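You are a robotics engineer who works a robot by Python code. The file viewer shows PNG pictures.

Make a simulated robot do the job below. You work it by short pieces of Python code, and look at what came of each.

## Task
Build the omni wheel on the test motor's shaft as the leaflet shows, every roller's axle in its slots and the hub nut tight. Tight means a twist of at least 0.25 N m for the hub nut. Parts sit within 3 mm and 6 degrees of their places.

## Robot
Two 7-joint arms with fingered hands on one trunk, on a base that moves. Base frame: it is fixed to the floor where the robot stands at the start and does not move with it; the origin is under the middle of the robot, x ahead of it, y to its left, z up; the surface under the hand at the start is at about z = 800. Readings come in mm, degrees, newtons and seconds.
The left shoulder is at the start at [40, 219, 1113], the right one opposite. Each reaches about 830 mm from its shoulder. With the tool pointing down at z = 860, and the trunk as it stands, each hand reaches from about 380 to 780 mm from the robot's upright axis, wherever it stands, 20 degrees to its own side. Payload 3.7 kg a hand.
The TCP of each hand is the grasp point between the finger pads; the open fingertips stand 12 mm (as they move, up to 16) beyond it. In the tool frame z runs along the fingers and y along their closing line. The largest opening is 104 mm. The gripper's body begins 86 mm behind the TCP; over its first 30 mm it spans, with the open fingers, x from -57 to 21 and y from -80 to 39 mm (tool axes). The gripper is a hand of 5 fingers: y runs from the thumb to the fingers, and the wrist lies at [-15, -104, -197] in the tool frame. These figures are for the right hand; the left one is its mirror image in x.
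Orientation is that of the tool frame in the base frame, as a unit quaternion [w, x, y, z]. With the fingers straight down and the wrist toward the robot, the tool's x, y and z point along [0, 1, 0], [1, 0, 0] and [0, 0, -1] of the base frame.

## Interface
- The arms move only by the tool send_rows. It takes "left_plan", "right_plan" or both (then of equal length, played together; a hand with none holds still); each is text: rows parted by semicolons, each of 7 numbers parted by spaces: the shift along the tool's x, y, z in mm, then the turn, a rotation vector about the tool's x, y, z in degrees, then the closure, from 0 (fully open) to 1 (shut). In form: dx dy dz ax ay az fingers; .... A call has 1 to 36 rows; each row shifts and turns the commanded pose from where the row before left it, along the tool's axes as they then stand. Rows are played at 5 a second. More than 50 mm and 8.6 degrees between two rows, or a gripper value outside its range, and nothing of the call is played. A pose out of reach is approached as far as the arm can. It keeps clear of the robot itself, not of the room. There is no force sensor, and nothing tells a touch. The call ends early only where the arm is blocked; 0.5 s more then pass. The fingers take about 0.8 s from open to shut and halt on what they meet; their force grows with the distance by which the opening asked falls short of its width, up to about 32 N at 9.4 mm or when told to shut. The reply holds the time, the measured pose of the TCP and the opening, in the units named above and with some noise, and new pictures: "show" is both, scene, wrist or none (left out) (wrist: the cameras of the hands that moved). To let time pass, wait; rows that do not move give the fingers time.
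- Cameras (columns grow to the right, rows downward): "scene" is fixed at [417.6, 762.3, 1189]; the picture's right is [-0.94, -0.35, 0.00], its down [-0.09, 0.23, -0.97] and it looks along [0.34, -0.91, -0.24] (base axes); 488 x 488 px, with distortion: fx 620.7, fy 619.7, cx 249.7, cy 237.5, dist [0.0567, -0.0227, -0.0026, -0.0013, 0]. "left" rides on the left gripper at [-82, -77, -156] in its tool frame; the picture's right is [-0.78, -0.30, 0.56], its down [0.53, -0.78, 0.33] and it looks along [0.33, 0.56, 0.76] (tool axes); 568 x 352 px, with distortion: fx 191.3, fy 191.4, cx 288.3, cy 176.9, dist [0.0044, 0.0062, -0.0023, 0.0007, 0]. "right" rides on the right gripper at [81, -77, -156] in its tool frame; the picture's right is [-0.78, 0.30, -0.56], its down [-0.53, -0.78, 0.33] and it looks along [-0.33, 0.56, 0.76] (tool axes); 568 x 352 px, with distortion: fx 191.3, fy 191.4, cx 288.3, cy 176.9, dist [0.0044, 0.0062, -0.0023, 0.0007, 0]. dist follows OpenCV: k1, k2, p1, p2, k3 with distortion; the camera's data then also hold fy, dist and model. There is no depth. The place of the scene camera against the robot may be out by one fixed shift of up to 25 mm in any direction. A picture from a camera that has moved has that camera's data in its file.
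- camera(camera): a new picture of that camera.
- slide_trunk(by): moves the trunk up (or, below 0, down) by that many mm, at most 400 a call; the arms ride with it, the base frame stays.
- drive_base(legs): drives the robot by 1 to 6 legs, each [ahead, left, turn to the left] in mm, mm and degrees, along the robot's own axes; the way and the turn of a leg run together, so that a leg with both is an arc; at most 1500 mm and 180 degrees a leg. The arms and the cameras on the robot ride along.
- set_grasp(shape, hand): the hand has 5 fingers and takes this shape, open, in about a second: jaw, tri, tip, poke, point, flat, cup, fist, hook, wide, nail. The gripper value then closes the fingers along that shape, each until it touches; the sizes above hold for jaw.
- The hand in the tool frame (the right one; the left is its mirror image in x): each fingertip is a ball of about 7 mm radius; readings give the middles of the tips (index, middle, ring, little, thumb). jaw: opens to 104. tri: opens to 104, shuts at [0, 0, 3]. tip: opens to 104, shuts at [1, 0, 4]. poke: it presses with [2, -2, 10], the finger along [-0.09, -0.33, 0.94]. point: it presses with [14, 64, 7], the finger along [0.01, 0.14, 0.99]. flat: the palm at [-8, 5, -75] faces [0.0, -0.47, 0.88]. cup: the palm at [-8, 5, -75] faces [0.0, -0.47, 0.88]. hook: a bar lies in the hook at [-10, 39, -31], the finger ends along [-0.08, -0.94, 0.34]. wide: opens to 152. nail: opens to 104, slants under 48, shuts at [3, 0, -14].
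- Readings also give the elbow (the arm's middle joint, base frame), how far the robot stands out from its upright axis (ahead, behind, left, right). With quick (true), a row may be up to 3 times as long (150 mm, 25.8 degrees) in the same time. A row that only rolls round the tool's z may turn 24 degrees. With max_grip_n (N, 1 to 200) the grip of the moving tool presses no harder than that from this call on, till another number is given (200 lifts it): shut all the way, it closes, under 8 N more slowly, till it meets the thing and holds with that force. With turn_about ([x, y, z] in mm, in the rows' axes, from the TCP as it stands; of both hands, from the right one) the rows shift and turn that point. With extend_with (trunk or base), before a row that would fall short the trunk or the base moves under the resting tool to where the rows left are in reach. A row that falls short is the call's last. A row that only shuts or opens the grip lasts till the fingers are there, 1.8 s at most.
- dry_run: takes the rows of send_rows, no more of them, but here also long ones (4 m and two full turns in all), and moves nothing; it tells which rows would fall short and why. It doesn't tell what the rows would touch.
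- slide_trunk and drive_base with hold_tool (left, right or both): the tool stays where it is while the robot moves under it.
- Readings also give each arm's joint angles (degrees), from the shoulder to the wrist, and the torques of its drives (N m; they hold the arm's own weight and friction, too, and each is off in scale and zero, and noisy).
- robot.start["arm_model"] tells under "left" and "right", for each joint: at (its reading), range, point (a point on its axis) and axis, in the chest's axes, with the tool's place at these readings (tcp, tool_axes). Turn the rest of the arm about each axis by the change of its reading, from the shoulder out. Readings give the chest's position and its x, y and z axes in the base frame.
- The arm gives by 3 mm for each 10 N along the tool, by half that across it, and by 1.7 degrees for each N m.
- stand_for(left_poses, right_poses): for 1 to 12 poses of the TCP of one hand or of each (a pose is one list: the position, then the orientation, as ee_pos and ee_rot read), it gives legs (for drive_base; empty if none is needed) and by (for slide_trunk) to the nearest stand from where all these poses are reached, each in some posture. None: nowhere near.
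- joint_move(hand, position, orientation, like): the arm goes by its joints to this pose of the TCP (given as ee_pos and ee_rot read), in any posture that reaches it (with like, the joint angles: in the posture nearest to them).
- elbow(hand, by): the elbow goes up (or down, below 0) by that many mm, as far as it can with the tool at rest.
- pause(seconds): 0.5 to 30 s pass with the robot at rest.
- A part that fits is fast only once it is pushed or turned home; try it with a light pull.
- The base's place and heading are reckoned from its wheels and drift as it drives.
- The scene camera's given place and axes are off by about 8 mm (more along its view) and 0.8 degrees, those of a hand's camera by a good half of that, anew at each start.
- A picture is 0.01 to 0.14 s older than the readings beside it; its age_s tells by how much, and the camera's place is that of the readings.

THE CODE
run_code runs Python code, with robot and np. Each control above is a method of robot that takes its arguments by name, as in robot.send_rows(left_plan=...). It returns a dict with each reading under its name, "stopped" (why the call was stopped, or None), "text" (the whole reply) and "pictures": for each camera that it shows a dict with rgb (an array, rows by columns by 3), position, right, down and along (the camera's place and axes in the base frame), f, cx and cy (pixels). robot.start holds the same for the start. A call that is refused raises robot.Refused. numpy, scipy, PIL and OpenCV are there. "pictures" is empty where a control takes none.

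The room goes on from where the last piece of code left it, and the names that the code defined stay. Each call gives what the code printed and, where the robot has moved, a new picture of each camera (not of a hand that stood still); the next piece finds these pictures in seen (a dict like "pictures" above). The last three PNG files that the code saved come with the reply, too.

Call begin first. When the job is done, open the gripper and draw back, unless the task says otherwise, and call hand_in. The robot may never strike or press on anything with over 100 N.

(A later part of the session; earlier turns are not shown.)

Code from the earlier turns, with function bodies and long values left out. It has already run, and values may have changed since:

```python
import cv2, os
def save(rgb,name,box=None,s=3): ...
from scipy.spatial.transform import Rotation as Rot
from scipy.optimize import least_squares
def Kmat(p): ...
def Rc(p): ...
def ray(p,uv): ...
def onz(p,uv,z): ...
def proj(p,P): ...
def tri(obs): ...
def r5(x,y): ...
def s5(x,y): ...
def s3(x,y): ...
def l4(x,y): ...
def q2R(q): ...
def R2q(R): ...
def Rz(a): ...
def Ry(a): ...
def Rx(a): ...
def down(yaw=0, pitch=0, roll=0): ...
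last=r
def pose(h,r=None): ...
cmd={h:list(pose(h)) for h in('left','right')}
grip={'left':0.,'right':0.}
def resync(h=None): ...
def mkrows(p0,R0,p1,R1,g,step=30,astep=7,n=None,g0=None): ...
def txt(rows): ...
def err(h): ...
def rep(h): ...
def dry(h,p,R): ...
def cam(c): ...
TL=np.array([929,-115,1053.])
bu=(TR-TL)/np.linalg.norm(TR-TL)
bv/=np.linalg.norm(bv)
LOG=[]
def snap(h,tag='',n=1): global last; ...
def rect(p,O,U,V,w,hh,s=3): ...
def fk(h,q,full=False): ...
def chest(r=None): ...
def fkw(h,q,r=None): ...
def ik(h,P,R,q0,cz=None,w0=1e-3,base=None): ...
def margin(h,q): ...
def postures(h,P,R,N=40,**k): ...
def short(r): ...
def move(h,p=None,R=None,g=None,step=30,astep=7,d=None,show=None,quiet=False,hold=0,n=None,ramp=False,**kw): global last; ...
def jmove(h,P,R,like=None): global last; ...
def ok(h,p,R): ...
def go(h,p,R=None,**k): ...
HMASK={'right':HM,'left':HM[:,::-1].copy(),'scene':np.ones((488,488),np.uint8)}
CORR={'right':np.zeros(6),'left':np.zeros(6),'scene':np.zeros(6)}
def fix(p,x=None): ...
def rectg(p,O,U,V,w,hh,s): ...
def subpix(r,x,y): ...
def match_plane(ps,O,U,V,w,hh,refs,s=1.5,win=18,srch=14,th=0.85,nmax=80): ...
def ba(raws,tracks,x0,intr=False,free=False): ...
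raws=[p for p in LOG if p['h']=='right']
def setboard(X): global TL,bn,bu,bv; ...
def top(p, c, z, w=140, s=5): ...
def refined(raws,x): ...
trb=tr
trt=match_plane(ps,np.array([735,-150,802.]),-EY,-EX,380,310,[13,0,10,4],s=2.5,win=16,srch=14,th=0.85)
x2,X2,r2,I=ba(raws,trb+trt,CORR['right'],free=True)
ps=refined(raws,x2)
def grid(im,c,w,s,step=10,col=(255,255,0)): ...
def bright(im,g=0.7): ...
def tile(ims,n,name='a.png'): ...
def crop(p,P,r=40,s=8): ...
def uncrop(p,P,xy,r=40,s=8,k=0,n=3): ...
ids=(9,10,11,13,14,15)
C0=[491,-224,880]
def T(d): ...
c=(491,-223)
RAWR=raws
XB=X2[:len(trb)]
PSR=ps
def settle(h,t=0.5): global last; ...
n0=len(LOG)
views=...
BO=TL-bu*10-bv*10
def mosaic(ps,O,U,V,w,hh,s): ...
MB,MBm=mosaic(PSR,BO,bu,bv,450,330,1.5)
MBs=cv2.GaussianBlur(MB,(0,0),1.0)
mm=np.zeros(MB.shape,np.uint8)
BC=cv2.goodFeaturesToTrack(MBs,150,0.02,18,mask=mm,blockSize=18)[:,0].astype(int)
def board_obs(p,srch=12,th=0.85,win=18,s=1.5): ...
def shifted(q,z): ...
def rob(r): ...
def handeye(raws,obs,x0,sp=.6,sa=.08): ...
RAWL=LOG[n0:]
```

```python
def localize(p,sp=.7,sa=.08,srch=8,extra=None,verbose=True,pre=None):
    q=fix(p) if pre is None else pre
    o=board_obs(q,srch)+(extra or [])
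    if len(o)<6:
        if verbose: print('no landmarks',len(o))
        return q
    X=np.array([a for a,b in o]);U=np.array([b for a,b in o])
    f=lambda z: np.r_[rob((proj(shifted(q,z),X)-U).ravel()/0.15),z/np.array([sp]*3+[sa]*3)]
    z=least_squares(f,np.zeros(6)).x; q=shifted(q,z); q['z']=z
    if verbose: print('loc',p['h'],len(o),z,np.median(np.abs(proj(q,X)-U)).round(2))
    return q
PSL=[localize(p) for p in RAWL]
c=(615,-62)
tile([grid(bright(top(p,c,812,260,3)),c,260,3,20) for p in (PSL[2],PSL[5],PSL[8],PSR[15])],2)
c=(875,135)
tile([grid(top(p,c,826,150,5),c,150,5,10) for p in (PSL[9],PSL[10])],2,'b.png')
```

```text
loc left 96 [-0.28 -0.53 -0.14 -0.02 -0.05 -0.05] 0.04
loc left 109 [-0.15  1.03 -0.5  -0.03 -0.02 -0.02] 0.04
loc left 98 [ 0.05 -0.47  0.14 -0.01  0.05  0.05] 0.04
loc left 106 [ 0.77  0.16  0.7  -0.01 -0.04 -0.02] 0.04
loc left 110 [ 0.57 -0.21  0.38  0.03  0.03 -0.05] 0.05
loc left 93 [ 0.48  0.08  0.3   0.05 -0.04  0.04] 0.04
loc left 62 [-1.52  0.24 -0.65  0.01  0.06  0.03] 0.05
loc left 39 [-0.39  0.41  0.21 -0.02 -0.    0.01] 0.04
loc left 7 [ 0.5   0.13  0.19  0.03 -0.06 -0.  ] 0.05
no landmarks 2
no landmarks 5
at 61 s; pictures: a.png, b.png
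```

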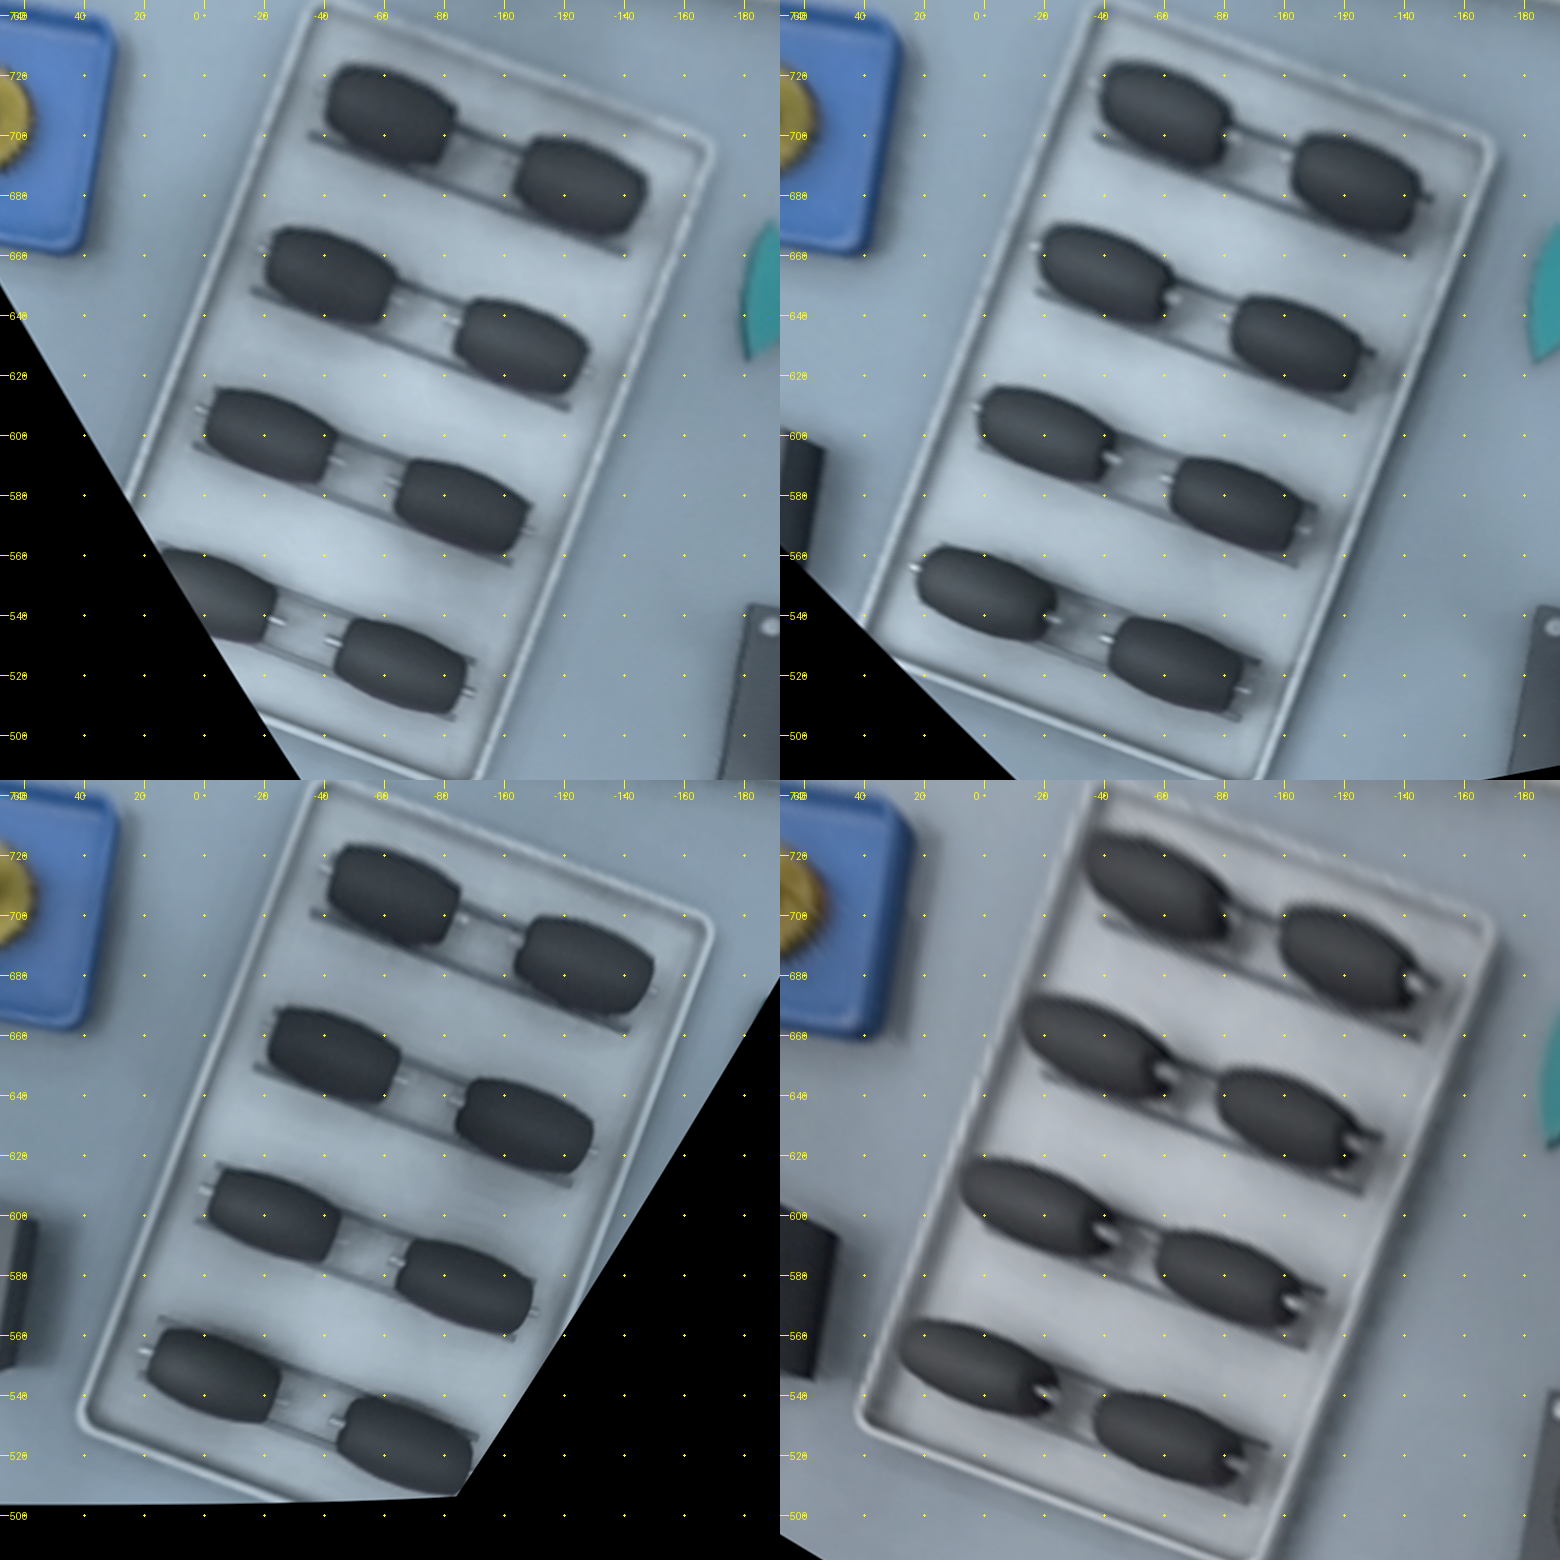

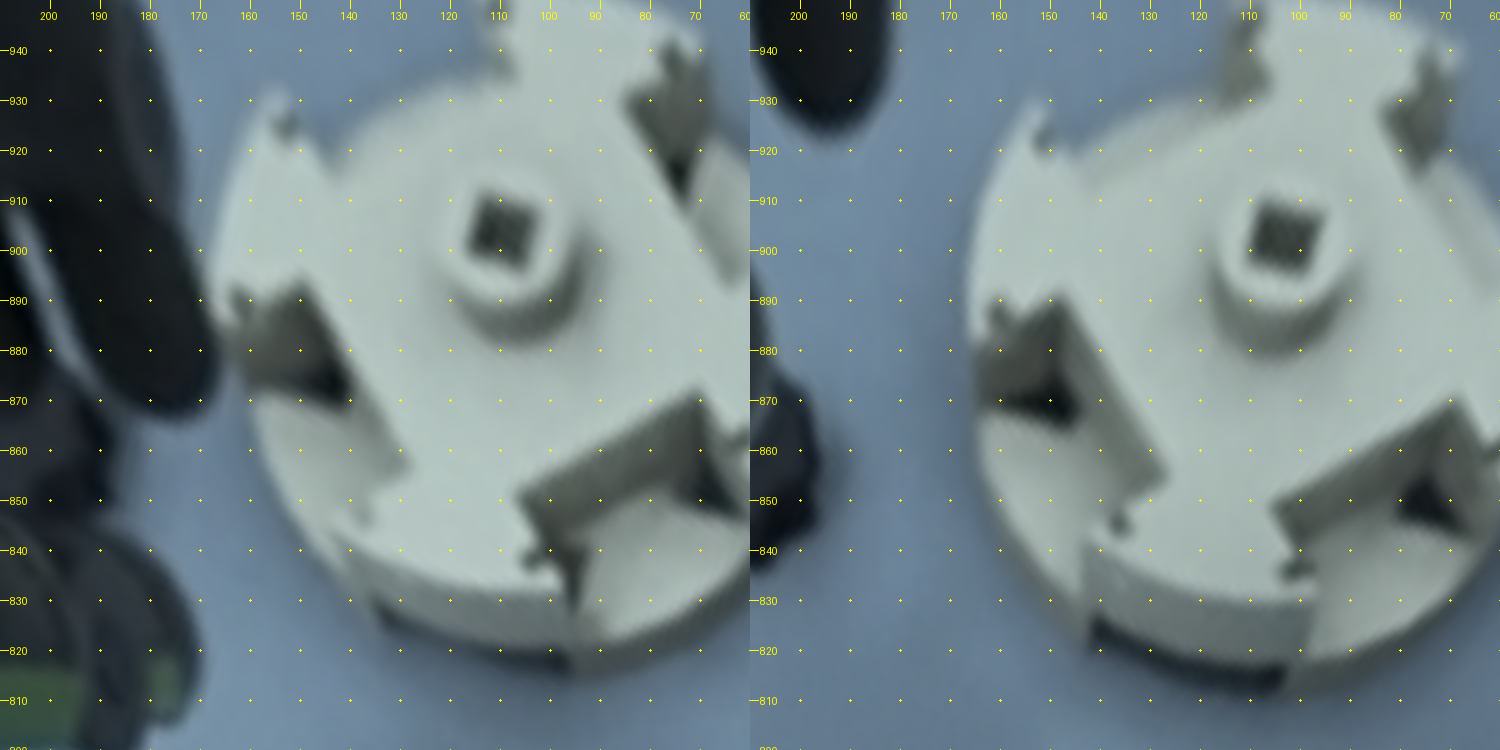

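```python
from scipy.ndimage import map_coordinates, gaussian_filter
def feat(p,w): return p['rgb'].astype(np.float32)@np.array(w,np.float32)
def find_edges(p,F,X,Nn,L=3,thr=4,mask=None,pol=-1):
    # X 3D edge points, Nn 3D outward offsets; F falls outward if pol=-1
    u=proj(p,X);
    if Nn.shape[1]==3 and Nn.ndim==2:
        v=Nn
    d=X-p['position'];
    return u
def edge_meas(p,F,X,Tn,Nn,L=3,thr=4,mask=None,pol=-1):
    u=proj(p,X);t=proj(p,X+Tn*.1)-u;n=np.c_[t[:,1],-t[:,0]];n/=np.linalg.norm(n,axis=1)[:,None]+1e-9
    n*=np.sign(((proj(p,X+Nn*.1)-u)*n).sum(1))[:,None]
    ss=np.arange(-L-.75,L+.76,.25);Q=u[:,None,:]+n[:,None,:]*ss[None,:,None]
    V=map_coordinates(F,[Q[...,1],Q[...,0]],order=3,mode='nearest')
    m=HMASK[p['h']] if mask is None else mask
    M=map_coordinates(m,[Q[...,1],Q[...,0]],order=0,cval=0).min(1)>0
    G=(V[:,4:]-V[:,:-4]);G=np.abs(G) if pol==0 else G*pol;s2=ss[2:-2]
    k=np.clip(G.argmax(1),1,len(s2)-2);i=np.arange(len(X));a,b,c=G[i,k-1],G[i,k],G[i,k+1]
    off=s2[k]+.25*np.clip(.5*(a-c)/(a-2*b+c-1e-9),-1,1)
    good=M&(b>thr)&(b>=a)&(b>=c)
    return u+n*off[:,None],n,good
def plate_outline(Ro,ri,hw,z,N=10):
    X=[];Tn=[];Nn=[];a0=np.arcsin(hw/Ro);xo=np.sqrt(Ro**2-hw**2)
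    for t in np.linspace(-.85,.85,N): X.append([ri,t*hw,z]);Tn.append([0,1,0]);Nn.append([1,0,0])
    for sg in(-1,1):
        for t in np.linspace(.15,.42,3): X.append([ri+(xo-ri)*t,sg*hw,z]);Tn.append([1,0,0]);Nn.append([0,-sg,0])
    for a in np.linspace(a0+.06,np.pi/2-a0-.06,N): X.append([Ro*np.cos(a),Ro*np.sin(a),z]);Tn.append([-np.sin(a),np.cos(a),0]);Nn.append([np.cos(a),np.sin(a),0])
    return [np.vstack([np.array(A,float)@Rz(90*k).T for k in range(4)]) for A in(X,Tn,Nn)]
def circle(r,z,N=24):
    a=np.arange(N)*2*np.pi/N;n=np.c_[np.cos(a),np.sin(a),0*a];return [n*r+[0,0,z],np.c_[-n[:,1],n[:,0],0*a],n]
def square(h,z,N=3):
    X=np.array([[h,t*h,z] for t in np.linspace(-.55,.55,N)]);return [np.vstack([A@Rz(90*k).T for k in range(4)]) for A in(X,X*0+[0,1,0],X*0+[1,0,0])]
def poseR(x): return Rot.from_rotvec(np.radians([x[3],x[4],0])).as_matrix()@Rz(x[5])
def place(M,x):
    R=poseR(x);return M[0]@R.T+x[:3],M[1]@R.T,M[2]@R.T
def efit(ps,model,x0,sig,w,Ls=(4,3,2,1.5),thr=5,pol=-1,masks=None,verbose=True):
    # model(x,p)->X,T,N in world
    x0=np.array(x0,float);x=x0.copy();sig=np.array(sig,float);Fs=[feat(p,w) if not callable(w) else w(p) for p in ps]
    for L in Ls:
        ms=[edge_meas(p,F,*model(x,p),L=L,thr=thr,pol=pol,mask=None if masks is None else masks[i]) for i,(p,F) in enumerate(zip(ps,Fs))]
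        res=lambda x: np.concatenate([((proj(p,model(x,p)[0])-m[0])*m[1]).sum(1)[m[2]] for p,m in zip(ps,ms)])
        sc_=0.2 if L<2.5 else .5
        o=least_squares(lambda z: np.r_[(lambda r:np.sign(r)*np.sqrt(np.log1p(r*r)))(res(x0+z*sig)/sc_),z],(x-x0)/sig+1e-3,diff_step=None,x_scale=1.0,max_nfev=30);x=x0+o.x*sig
    r=res(x);sd=np.sqrt(np.diag(np.linalg.inv(o.jac.T@o.jac)))*sig
    if verbose: print('fit',x,'sd',sd,'n',len(r),'med',np.median(np.abs(r)).round(2))
    efit.ms=ms
    return x
def overlay(p,X,C=None,r=60,s=6,pts=None,g=0.75):
    X=np.atleast_2d(X);C=X.mean(0) if C is None else C
    im=bright(crop(p,C,r,s),g).copy();u0=proj(p,C)[0]-r
    for u in (proj(p,X)-u0)*s: cv2.circle(im,(int(round(u[0]*4)),int(round(u[1]*4))),5,(255,255,0),-1,cv2.LINE_AA,2)
    if pts is not None:
        for u in (pts-u0)*s: cv2.circle(im,(int(round(u[0]*4)),int(round(u[1]*4))),4,(255,0,255),-1,cv2.LINE_AA,2)
    return im
vs=[PSR[i] for i in(4,6,11,7,0,13,1,12)]
mod=lambda x,p: place(plate_outline(x[6],x[7],x[8],0),x)
xo=efit(vs,mod,[611,-430,807,0,0,52,60.5,35.3,21],[3,3,3,.01,.01,5,2,2,2],(1,0,0))
mod2=lambda x,p: place(square(x[6],0),x)
xs=efit(vs,mod2,[xo[0],xo[1],818,0,0,xo[5],6.3],[3,3,3,.01,.01,5,2],(1,0,0),pol=1,Ls=(2,2,1.5))
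mod3=lambda x,p: place(circle(x[6],0),x)
xh=efit(vs,mod3,[xo[0],xo[1],818,0,0,xo[5],13.5],[3,3,3,.01,.01,.1,2],(1,0,0),Ls=(2,2,1.5),thr=3)
tile([overlay(p,np.vstack([mod(xo,p)[0],mod2(xs,p)[0],mod3(xh,p)[0]]),r=55,s=7) for p in vs[:4]],2)
```

```text
fit [ 610.97 -429.81  807.95    0.     -0.     51.81   60.45   35.54   21.51] sd [0.03 0.05 0.1  0.01 0.01 0.05 0.03 0.03 0.04] n 499 med 0.1
fit [ 611.   -429.86  817.67   -0.     -0.     51.8     6.13] sd [0.09 0.13 0.32 0.01 0.01 1.01 0.05] n 48 med 0.06
fit [ 611.   -429.86  817.25   -0.      0.     51.81   12.82] sd [0.06 0.1  0.23 0.01 0.01 0.1  0.04] n 99 med 0.07
at 61 s; pictures: a.png
```

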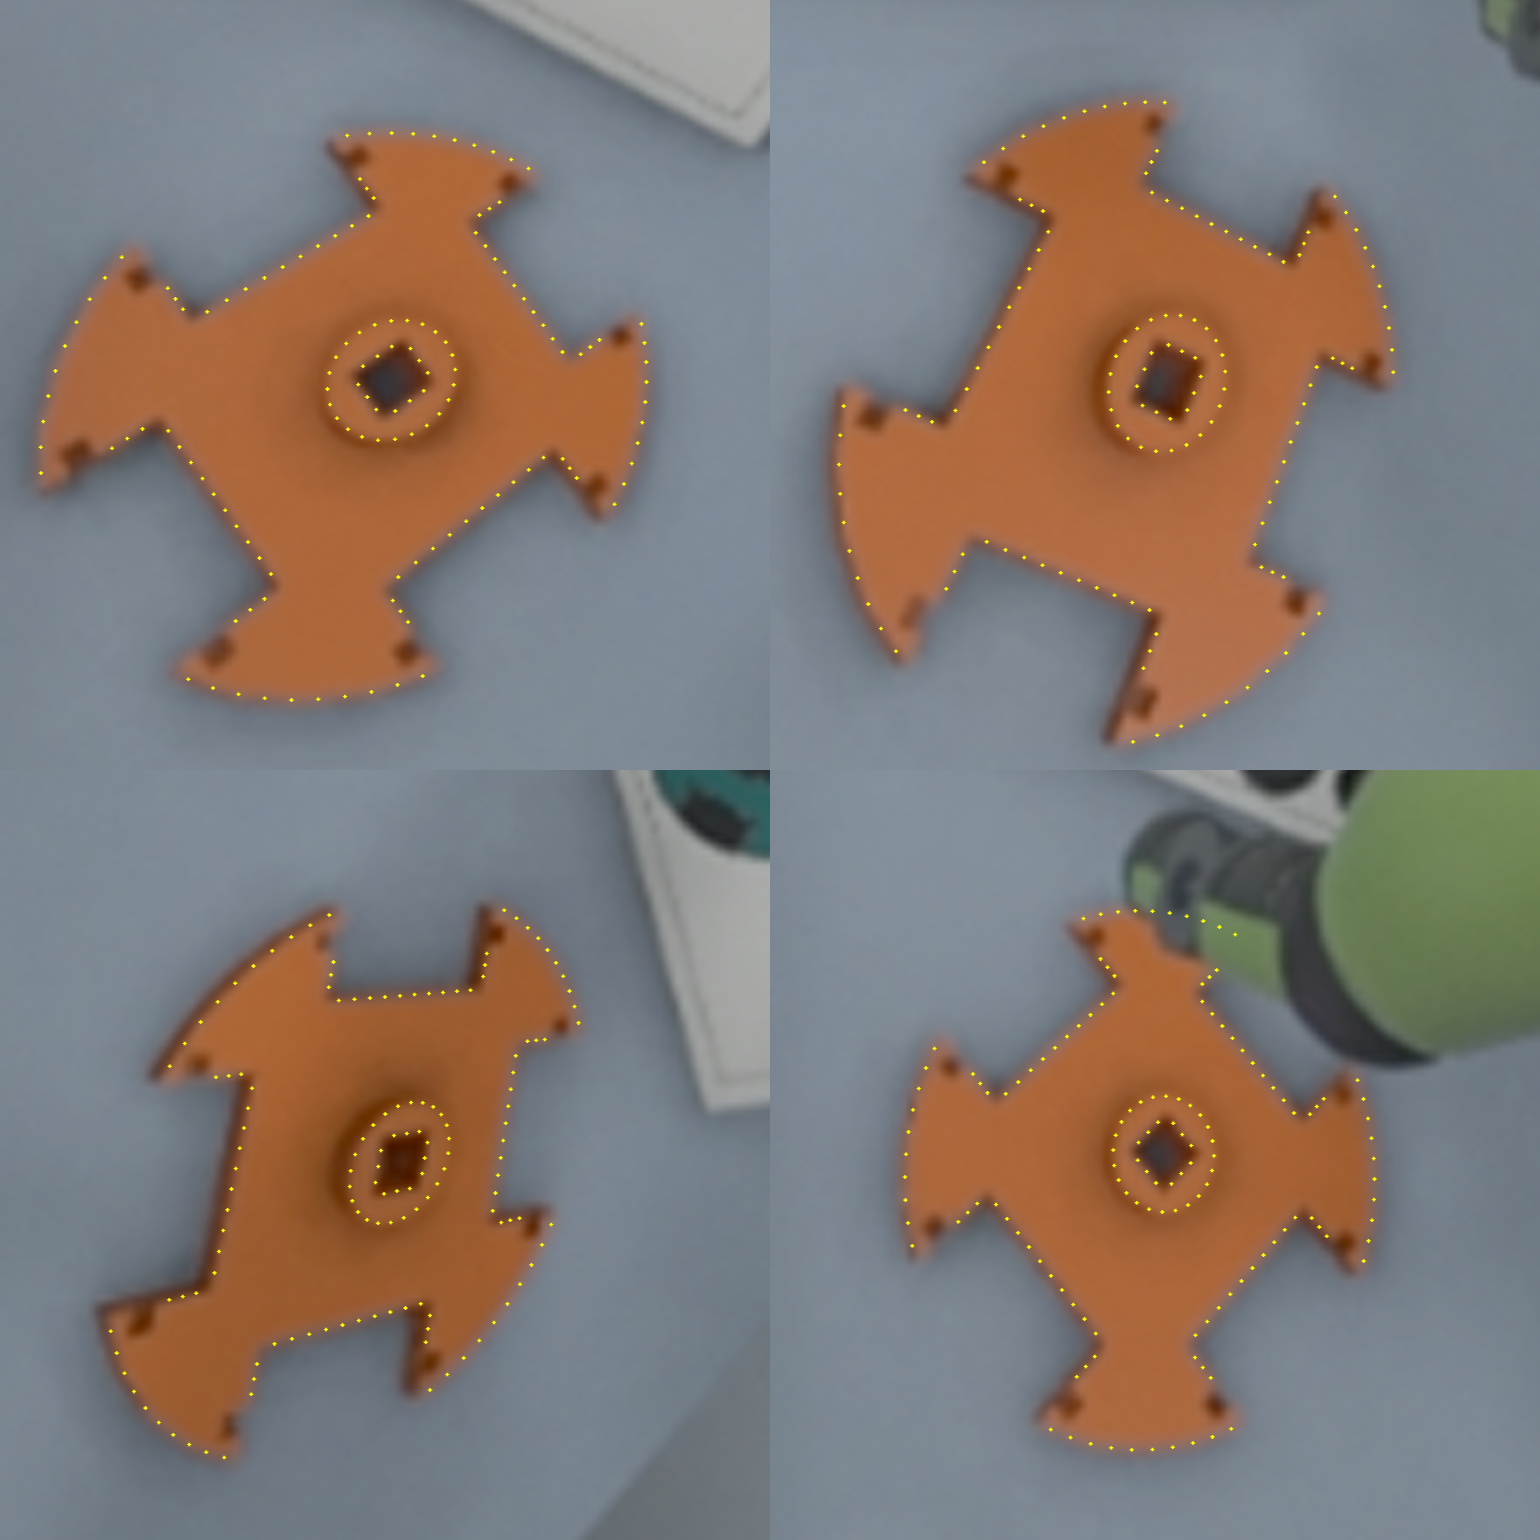

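```python
XO=xo.copy()
GR=(.33,.33,.33)
vs=[PSR[i] for i in(10,13,14,15)]+[PSL[6],PSL[2]]
x1=efit(vs,mod3,[492.7,-223.2,925.3,0,0,0,3.2],[2,2,2,.01,.01,.01,1],GR,Ls=(2,1.5,1.5))
x2_=efit(vs,mod3,[492.7,-223.2,860,0,0,0,15],[2,2,2,.01,.01,.01,1],GR,Ls=(2,1.5,1.5),thr=12)
def shaftmod(x,p):
    X,T_,N_=square(x[6],0,5);return place([X,T_,N_],x)
x3_=efit(vs,shaftmod,[492.7,-223.2,903,0,0,-10,5.9],[1,1,2,.01,.01,3,.5],GR,Ls=(1.5,1.5,1.),pol=0,thr=3)
# base screws
SCR=[]
for P in ([536.6,-191.9],[523.1,-266.6],[448.3,-253.5],[461.8,-178.6]):
    SCR.append(efit(vs,mod3,[P[0],P[1],806,0,0,0,3],[2,2,2,.01,.01,.01,1],GR,Ls=(2,1.5,1.5),thr=12)[[0,1,2,6]])
SCR=np.array(SCR);print(SCR[:,:3].mean(0),[np.degrees(np.arctan2(*(SCR[i,1::-1]-SCR[:,1::-1].mean(0)))) for i in range(4)])
tile([overlay(p,np.vstack([mod3(x1,p)[0][::2],mod3(x2_,p)[0],shaftmod(x3_,p)[0]]),C=[492.7,-223,893],r=32,s=8) for p in vs],3)
# slots
vs=[PSR[i] for i in(4,6,11,7,0)]
acc=[]
for k in range(4):
    R=Rz(XO[5]+90*k);O=XO[:3]+R@[62,30,0]
    acc.append(np.mean([rect(p,O,-R[:,1],-R[:,0],60,30,12).astype(float) for p in vs[:2]],0).astype(np.uint8))
tile(acc,2,'b.png')
```

```text
fit [ 492.48 -223.17  923.7     0.     -0.     -0.      3.01] sd [0.03 0.03 0.08 0.01 0.01 0.01 0.02] n 144 med 0.22
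fit [ 492.52 -223.1   860.64   -0.      0.      0.     14.77] sd [0.05 0.05 0.13 0.01 0.01 0.01 0.03] n 127 med 0.4
fit [ 492.45 -222.8   903.61   -0.      0.    -10.2     5.97] sd [0.04 0.05 0.18 0.01 0.01 0.65 0.03] n 77 med 0.21
fit [ 536.6  -191.79  807.17   -0.      0.     -0.      2.73] sd [0.04 0.04 0.17 0.01 0.01 0.01 0.03] n 144 med 0.16
fit [ 523.53 -266.69  806.17   -0.     -0.     -0.      2.9 ] sd [0.04 0.05 0.14 0.01 0.01 0.01 0.03] n 143 med 0.14
fit [ 448.52 -253.64  806.72   -0.     -0.      0.      2.74] sd [0.05 0.04 0.2  0.01 0.01 0.01 0.03] n 113 med 0.15
fit [ 461.81 -178.74  807.19    0.     -0.      0.      2.63] sd [0.04 0.05 0.22 0.01 0.01 0.01 0.02] n 120 med 0.16
[ 492.62 -222.72  806.81] [np.float64(35.113148013461284), np.float64(-54.894780158893525), np.float64(-144.95345317723175), np.float64(125.01067705839688)]
at 61 s; pictures: a.png, b.png
```

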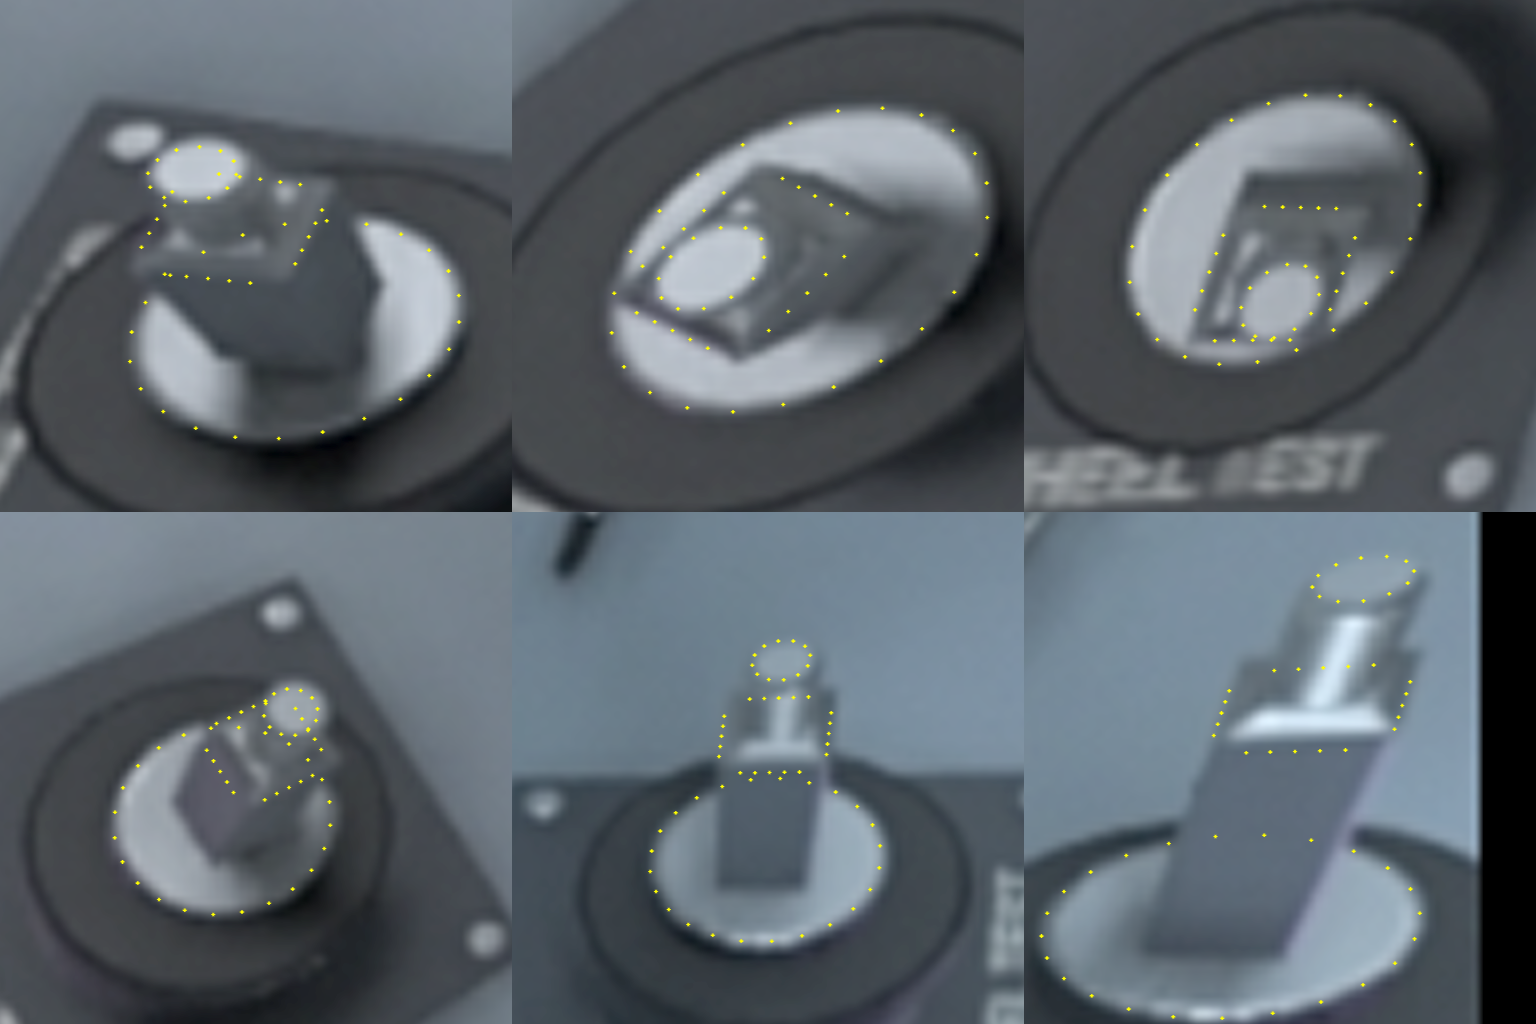

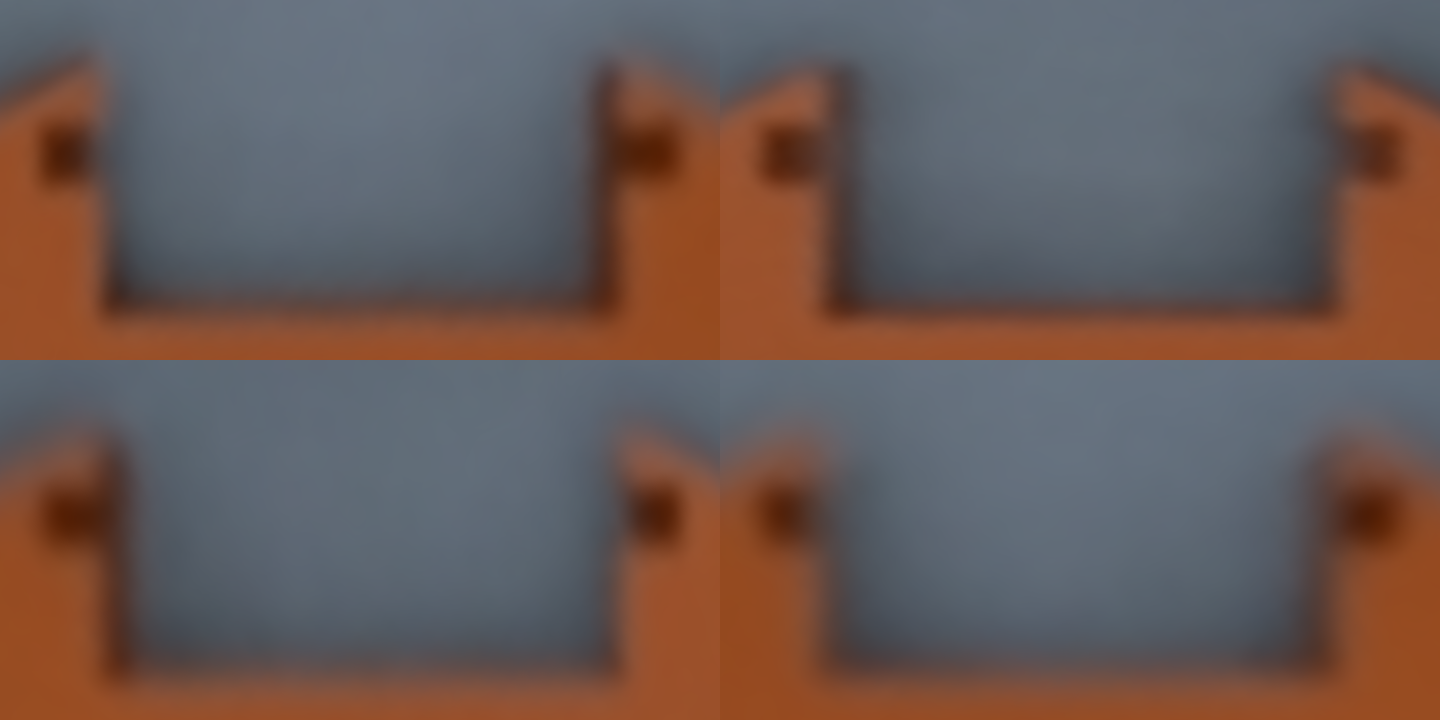

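```python
SH=np.array([492.55,-223.0]);SYAW=-10.0
def axis_dir(az,el): 
    az,el=np.radians([az,el]);return np.array([np.cos(az)*np.cos(el),np.sin(az)*np.cos(el),np.sin(el)])
def roller_sil(c,a,cp,r0=11.8,hl=20.,Rw=61.):
    X=[];Tn=[];Nn=[]
    v=cp-c;va=v@a;e1=v-a*va;D=np.linalg.norm(e1);e1/=D;e2=np.cross(a,e1)
    prof=lambda s:(np.sqrt(Rw**2-s*s)-Rw+r0,-s/np.sqrt(Rw**2-s*s))
    def ang(s):
        r,dr=prof(s); return np.arccos(np.clip((r+dr*(va-s))/D,-1,1))
    for s in np.linspace(-.88,.88,9)*hl:
        r,dr=prof(s);th=ang(s)
        for sg in(-1,1):
            e=e1*np.cos(th)+sg*e2*np.sin(th);P=c+a*s+e*r;n=e-dr*a;n/=np.linalg.norm(n)
            X.append(P);Nn.append(n);t=np.cross(n,P-cp);Tn.append(t/np.linalg.norm(t))
    for se in(-1,1):
        s=se*hl;r,dr=prof(s);th=ang(s);facing=se*(va-s)>0
        for f in (-.75,-.55,-.35,.35,.55,.75):
            t=np.pi+f*(np.pi-th) if facing else f*th
            e=e1*np.cos(t)+e2*np.sin(t);P=c+a*s+e*r;tt=np.cross(a,e);n=np.cross(tt,P-cp);n/=np.linalg.norm(n)
            if n@(P-c)<0:n=-n
            X.append(P);Tn.append(tt);Nn.append(n)
    return np.array(X),np.array(Tn),np.array(Nn)
def rolmod(x,p):
    return roller_sil(x[:3],axis_dir(x[3],x[4]),p['position'],*(x[5:8] if len(x)>5 else RP))
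init=[(705,-62),(683,-125),(652,-42),(630,-105),(599,-22),(577,-85),(546,-2),(524,-65)]
vs=[PSL[i] for i in(1,2,5,6,7,8)]+[PSR[i] for i in(15,9,11)]
RX=[]
for c in init:
    RX.append(efit(vs,rolmod,[c[0],c[1],814,70,0,11.8,20,61],[3,3,3,5,2,1,1,10],GR,pol=1,thr=10,Ls=(3,2,1.5)))
RX=np.array(RX)
tile([overlay(p,np.vstack([rolmod(x,p)[0] for x in RX]),r=95,s=4) for p in (vs[2],vs[3],vs[5],vs[6])],2)
```

```text
fit [703.61 -61.62 814.75  65.84  -4.03  14.26  19.42  66.78] sd [0.15 0.08 0.27 0.59 1.07 0.06 0.14 3.83] n 210 med 0.21
fit [ 681.04 -123.64  817.26   69.12   -0.47   12.6    20.38   53.83] sd [0.08 0.05 0.14 0.36 0.59 0.09 0.06 1.9 ] n 233 med 0.17
fit [651.49 -42.18 817.27  67.7   -2.93  12.83  20.07  55.91] sd [0.07 0.06 0.16 0.31 0.69 0.06 0.09 1.98] n 245 med 0.22
fit [ 628.4  -104.03  817.     69.03    0.17   12.98   20.41   51.5 ] sd [0.06 0.04 0.15 0.29 0.61 0.06 0.06 1.38] n 243 med 0.23
fit [598.95 -22.52 817.07  68.86  -3.42  13.06  20.22  53.67] sd [0.06 0.06 0.17 0.24 0.72 0.05 0.08 1.66] n 239 med 0.28
fit [576.08 -84.5  816.21  69.2    0.44  12.88  20.46  56.51] sd [0.04 0.04 0.18 0.19 0.58 0.05 0.06 1.51] n 253 med 0.36
fit [546.42  -3.04 817.39  69.05  -4.59  12.56  19.88  69.21] sd [0.03 0.06 0.16 0.2  0.7  0.04 0.08 2.8 ] n 207 med 0.28
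fit [523.33 -64.92 816.86  69.26  -0.9   12.66  20.23  66.49] sd [0.03 0.04 0.15 0.16 0.51 0.04 0.05 1.89] n 217 med 0.33
at 61 s; pictures: a.png
```

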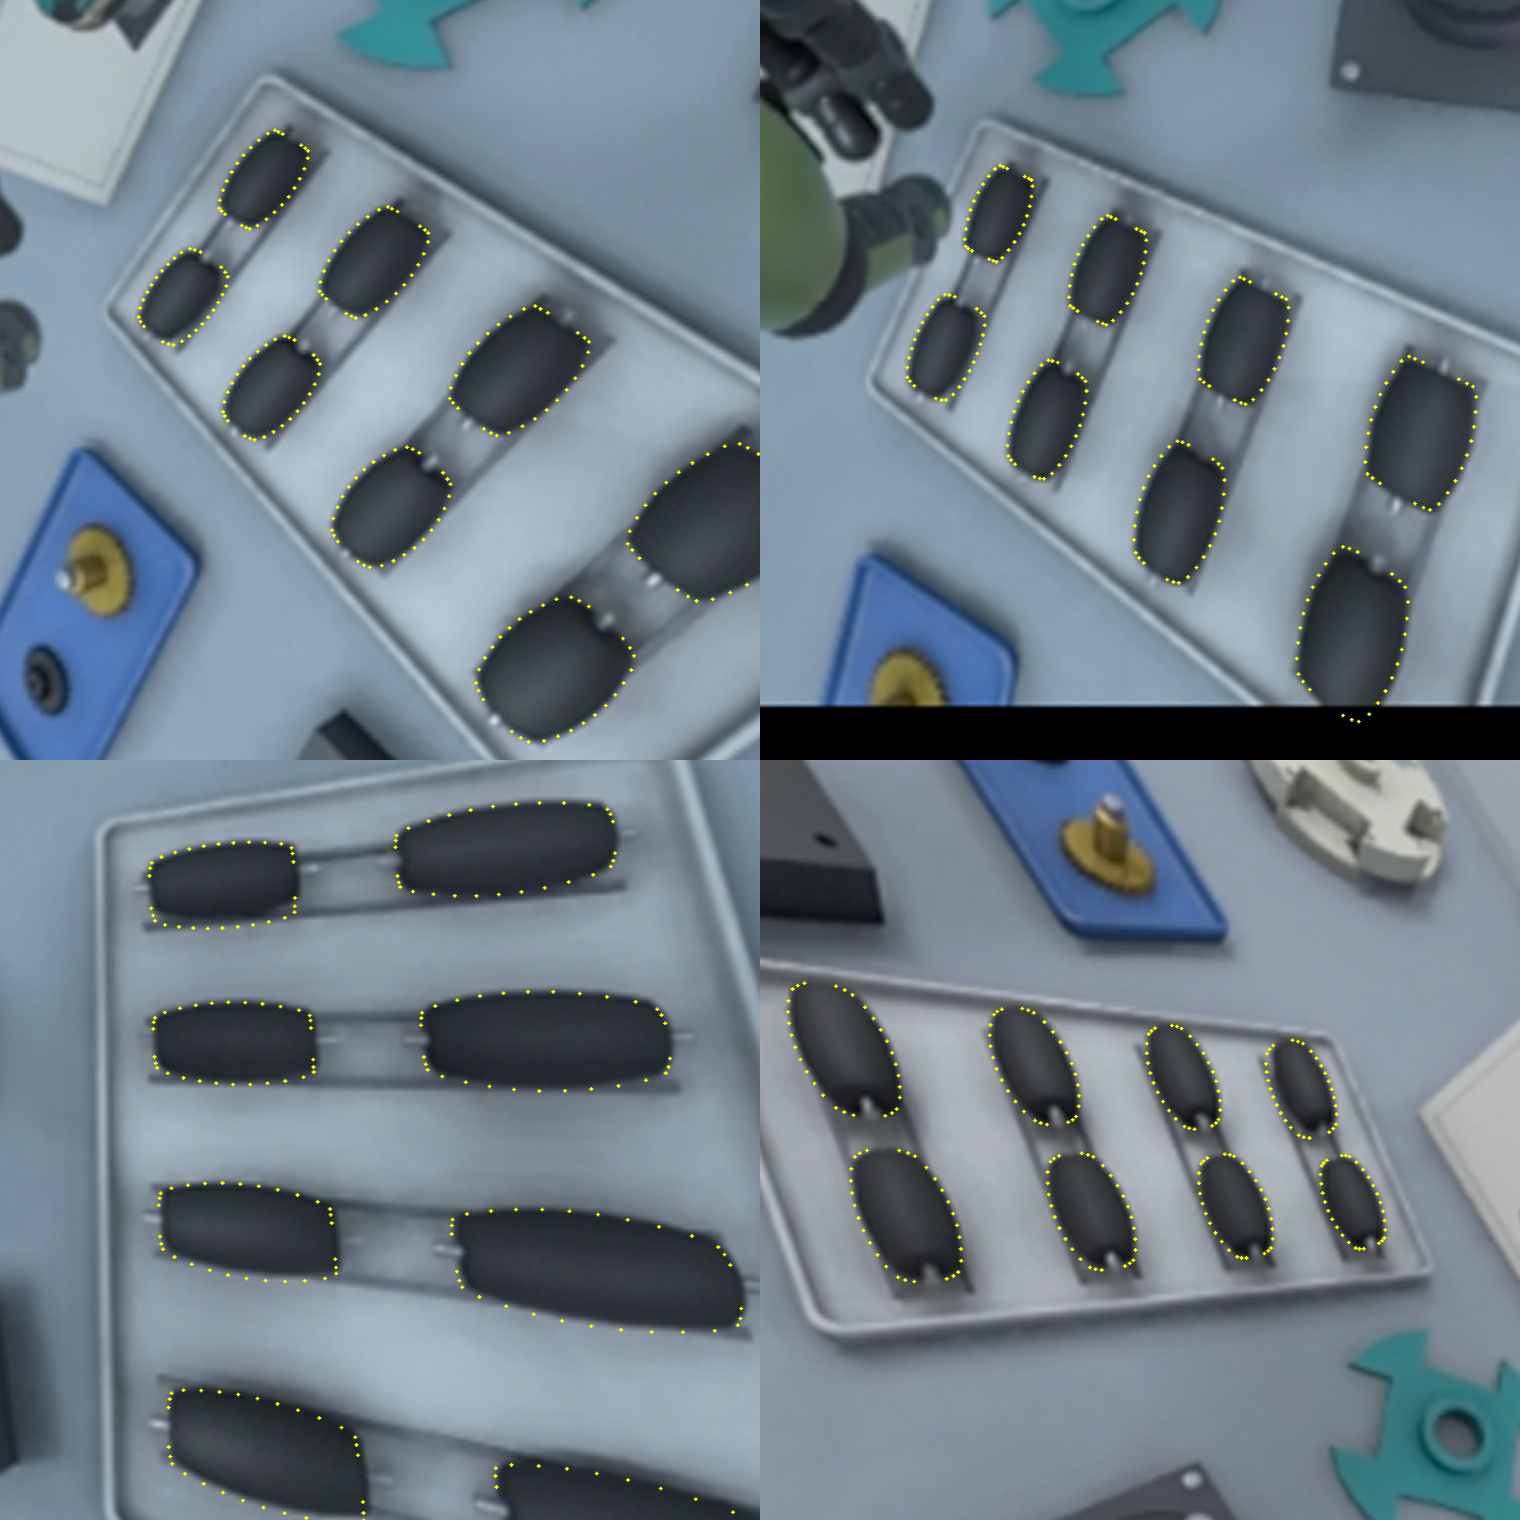

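```python
RP=(12.5,20.1,61.)
def fine(h,p=None,R=None,tol=0.5,it=2,**k):
    # go to a pose, then correct by what is measured
    p=cmd[h][0].copy() if p is None else np.array(p,float);R=cmd[h][1] if R is None else R
    move(h,p,R,quiet=True,hold=1,**k)
    for i in range(it):
        e,a=err(h)
        if np.abs(e).max()<tol and np.abs(a).max()<0.25: break
        resync(h); move(h,p,R,quiet=True,hold=1)
    rep(h)
def shape(h,s):
    global last
    last=robot.set_grasp(shape=s,hand=h);grip[h]=0.;print(last[h+'_shape'],last[h+'_width'],last[h+'_fingertips'])
resync()
go('left',[620,60,1020],down(-20,15))
LOBS=(np.array([585,-100,935.]),down(-50,45))
go('left',*LOBS)
shape('right','tri')
go('right',[510,-260,1010],down(3))
move('right',g=0.75,hold=4);print(last['right_fingertips'])
pl=localize(snap('left'));save(bright(pl['rgb']),'a.png',None,3)
```

```text
left pos [ 620.4   58.5 1021.8] err [ 0.4 -1.5  1.8] [-0.07 -0.34  0.11] w 10.9 q [95.1, 31.7, -84.8, 91.6, 57.7, -59.1, 48.7] t 62.5  
left pos [ 584.7 -101.8  936.2] err [-0.3 -1.8  1.2] [0.06 0.01 0.02] w 10.9 q [65.1, 23.6, -76.9, 91.0, 14.5, -17.8, 53.4] t 64.3  
tri 98.8 [[9.0, 57.5, 2.7], [-9.4, 57.7, 3.9], [-25.4, -7.9, -51.9], [-36.2, -8.5, -57.1], [0.4, -58.8, 2.2]]
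right pos [ 508.5 -259.1 1006.4] err [-1.5  0.9 -3.6] [-0.    0.16 -0.08] w 103.2 q [75.1, 56.4, -53.1, 111.1, 63.7, -89.6, 43.0] t 67.3  
right pos [ 508.7 -259.1 1006.5] err [-1.3  0.9 -3.5] [ 0.16  0.17 -0.08] w 24.6 q [75.0, 56.4, -53.0, 111.1, 63.7, -89.6, 42.9] t 69.6  
[[8.2, 20.0, 3.6], [-8.9, 19.8, 4.2], [-24.4, -6.1, -55.1], [-37.3, -7.8, -60.7], [-0.3, -21.1, 3.0]]
loc left 66 [ 1.49 -0.06  0.17 -0.05  0.   -0.01] 0.07
at 70 s; pictures: scene, right, left, a.png
```

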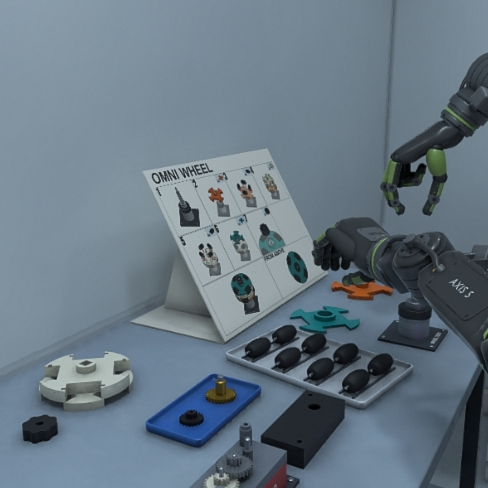

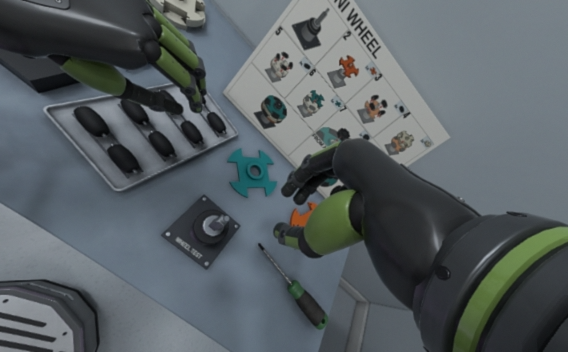

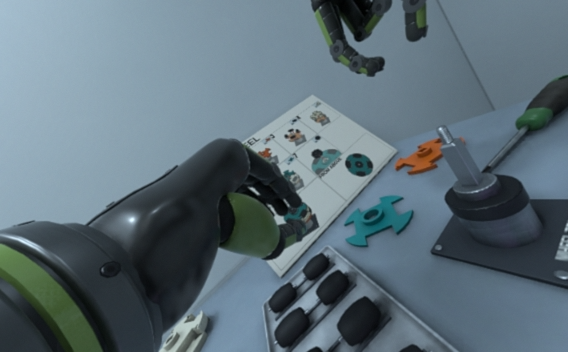

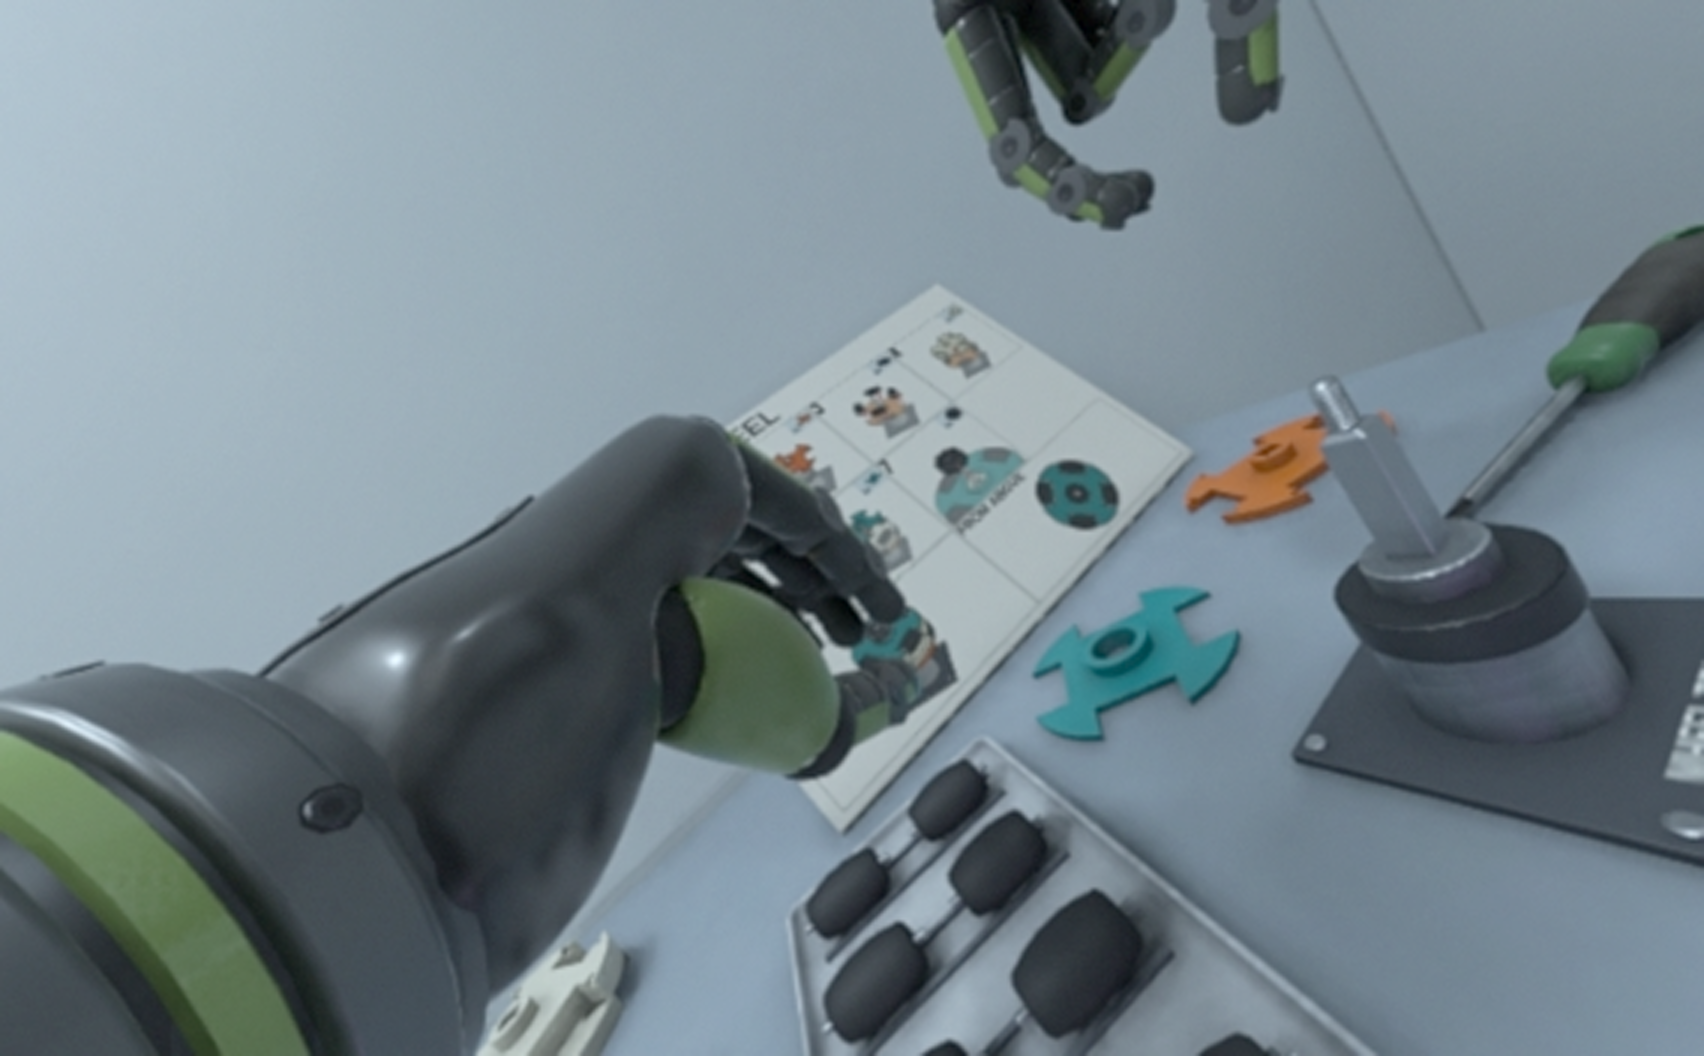

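```python
def tcp_of(q):
    # TCP pose implied by a corrected picture of a hand camera
    raw=q['raw'];h=q['h'];P,R=MOUNT[h]
    Rt=Rc(q)@R.T; return q['position']-Rt@P,Rt
MOUNT={}
for h,L in(('right',RAWR[3:]),('left',RAWL)):
    Ps=[];Rs=[]
    for p in L:
        q=fix(p);P,R=p['tcp'];Ps.append(R.T@(q['position']-P));Rs.append(R.T@Rc(q))
    MOUNT[h]=(np.median(Ps,0),Rot.from_matrix(Rs).mean().as_matrix());print(h,MOUNT[h][0],np.std(Ps,0))
fine('right',[500,-223,968],down(15))
pl=localize(snap('left',n=3));pr=localize(snap('right',n=3))
P,R=tcp_of(pr);print(P,pose('right')[0])
tips=np.array(last['right_fingertips'])@R.T+P
def balls(p,tips,r=7):
    out=[]
    for t in tips:
        v=t-p['position'];v/=np.linalg.norm(v);e1=np.cross(v,[0,0,1.]);e1/=np.linalg.norm(e1);e2=np.cross(v,e1)
        a=np.arange(16)*np.pi/8;out.append(t+r*(np.outer(np.cos(a),e1)+np.outer(np.sin(a),e2)))
    return np.vstack(out)
tile([overlay(pl,balls(pl,tips),C=P+[0,0,10],r=65,s=6,g=.55),overlay(pr,balls(pr,tips),C=P+[0,0,10],r=65,s=6,g=.55)],2)
```

```text
right [  82.84  -81.82 -158.6 ] [0.92 0.92 1.06]
left [ -77.63  -75.5  -154.68] [1.15 0.46 0.76]
right pos [ 500.4 -222.1  968.3] err [0.4 0.9 0.3] [ 0.18 -0.14 -0.3 ] w 24.6 q [69.7, 55.8, -54.0, 114.2, 64.2, -82.0, 36.7] t 71.6  
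loc left 65 [ 1.68 -0.22 -0.02 -0.05 -0.01 -0.02] 0.06
loc right 77 [ 1.1   0.7   0.9   0.09  0.06 -0.07] 0.03
[ 499.23 -221.47  968.36] [ 500.4 -222.1  968.3]
at 72 s; pictures: scene, right, a.png
```

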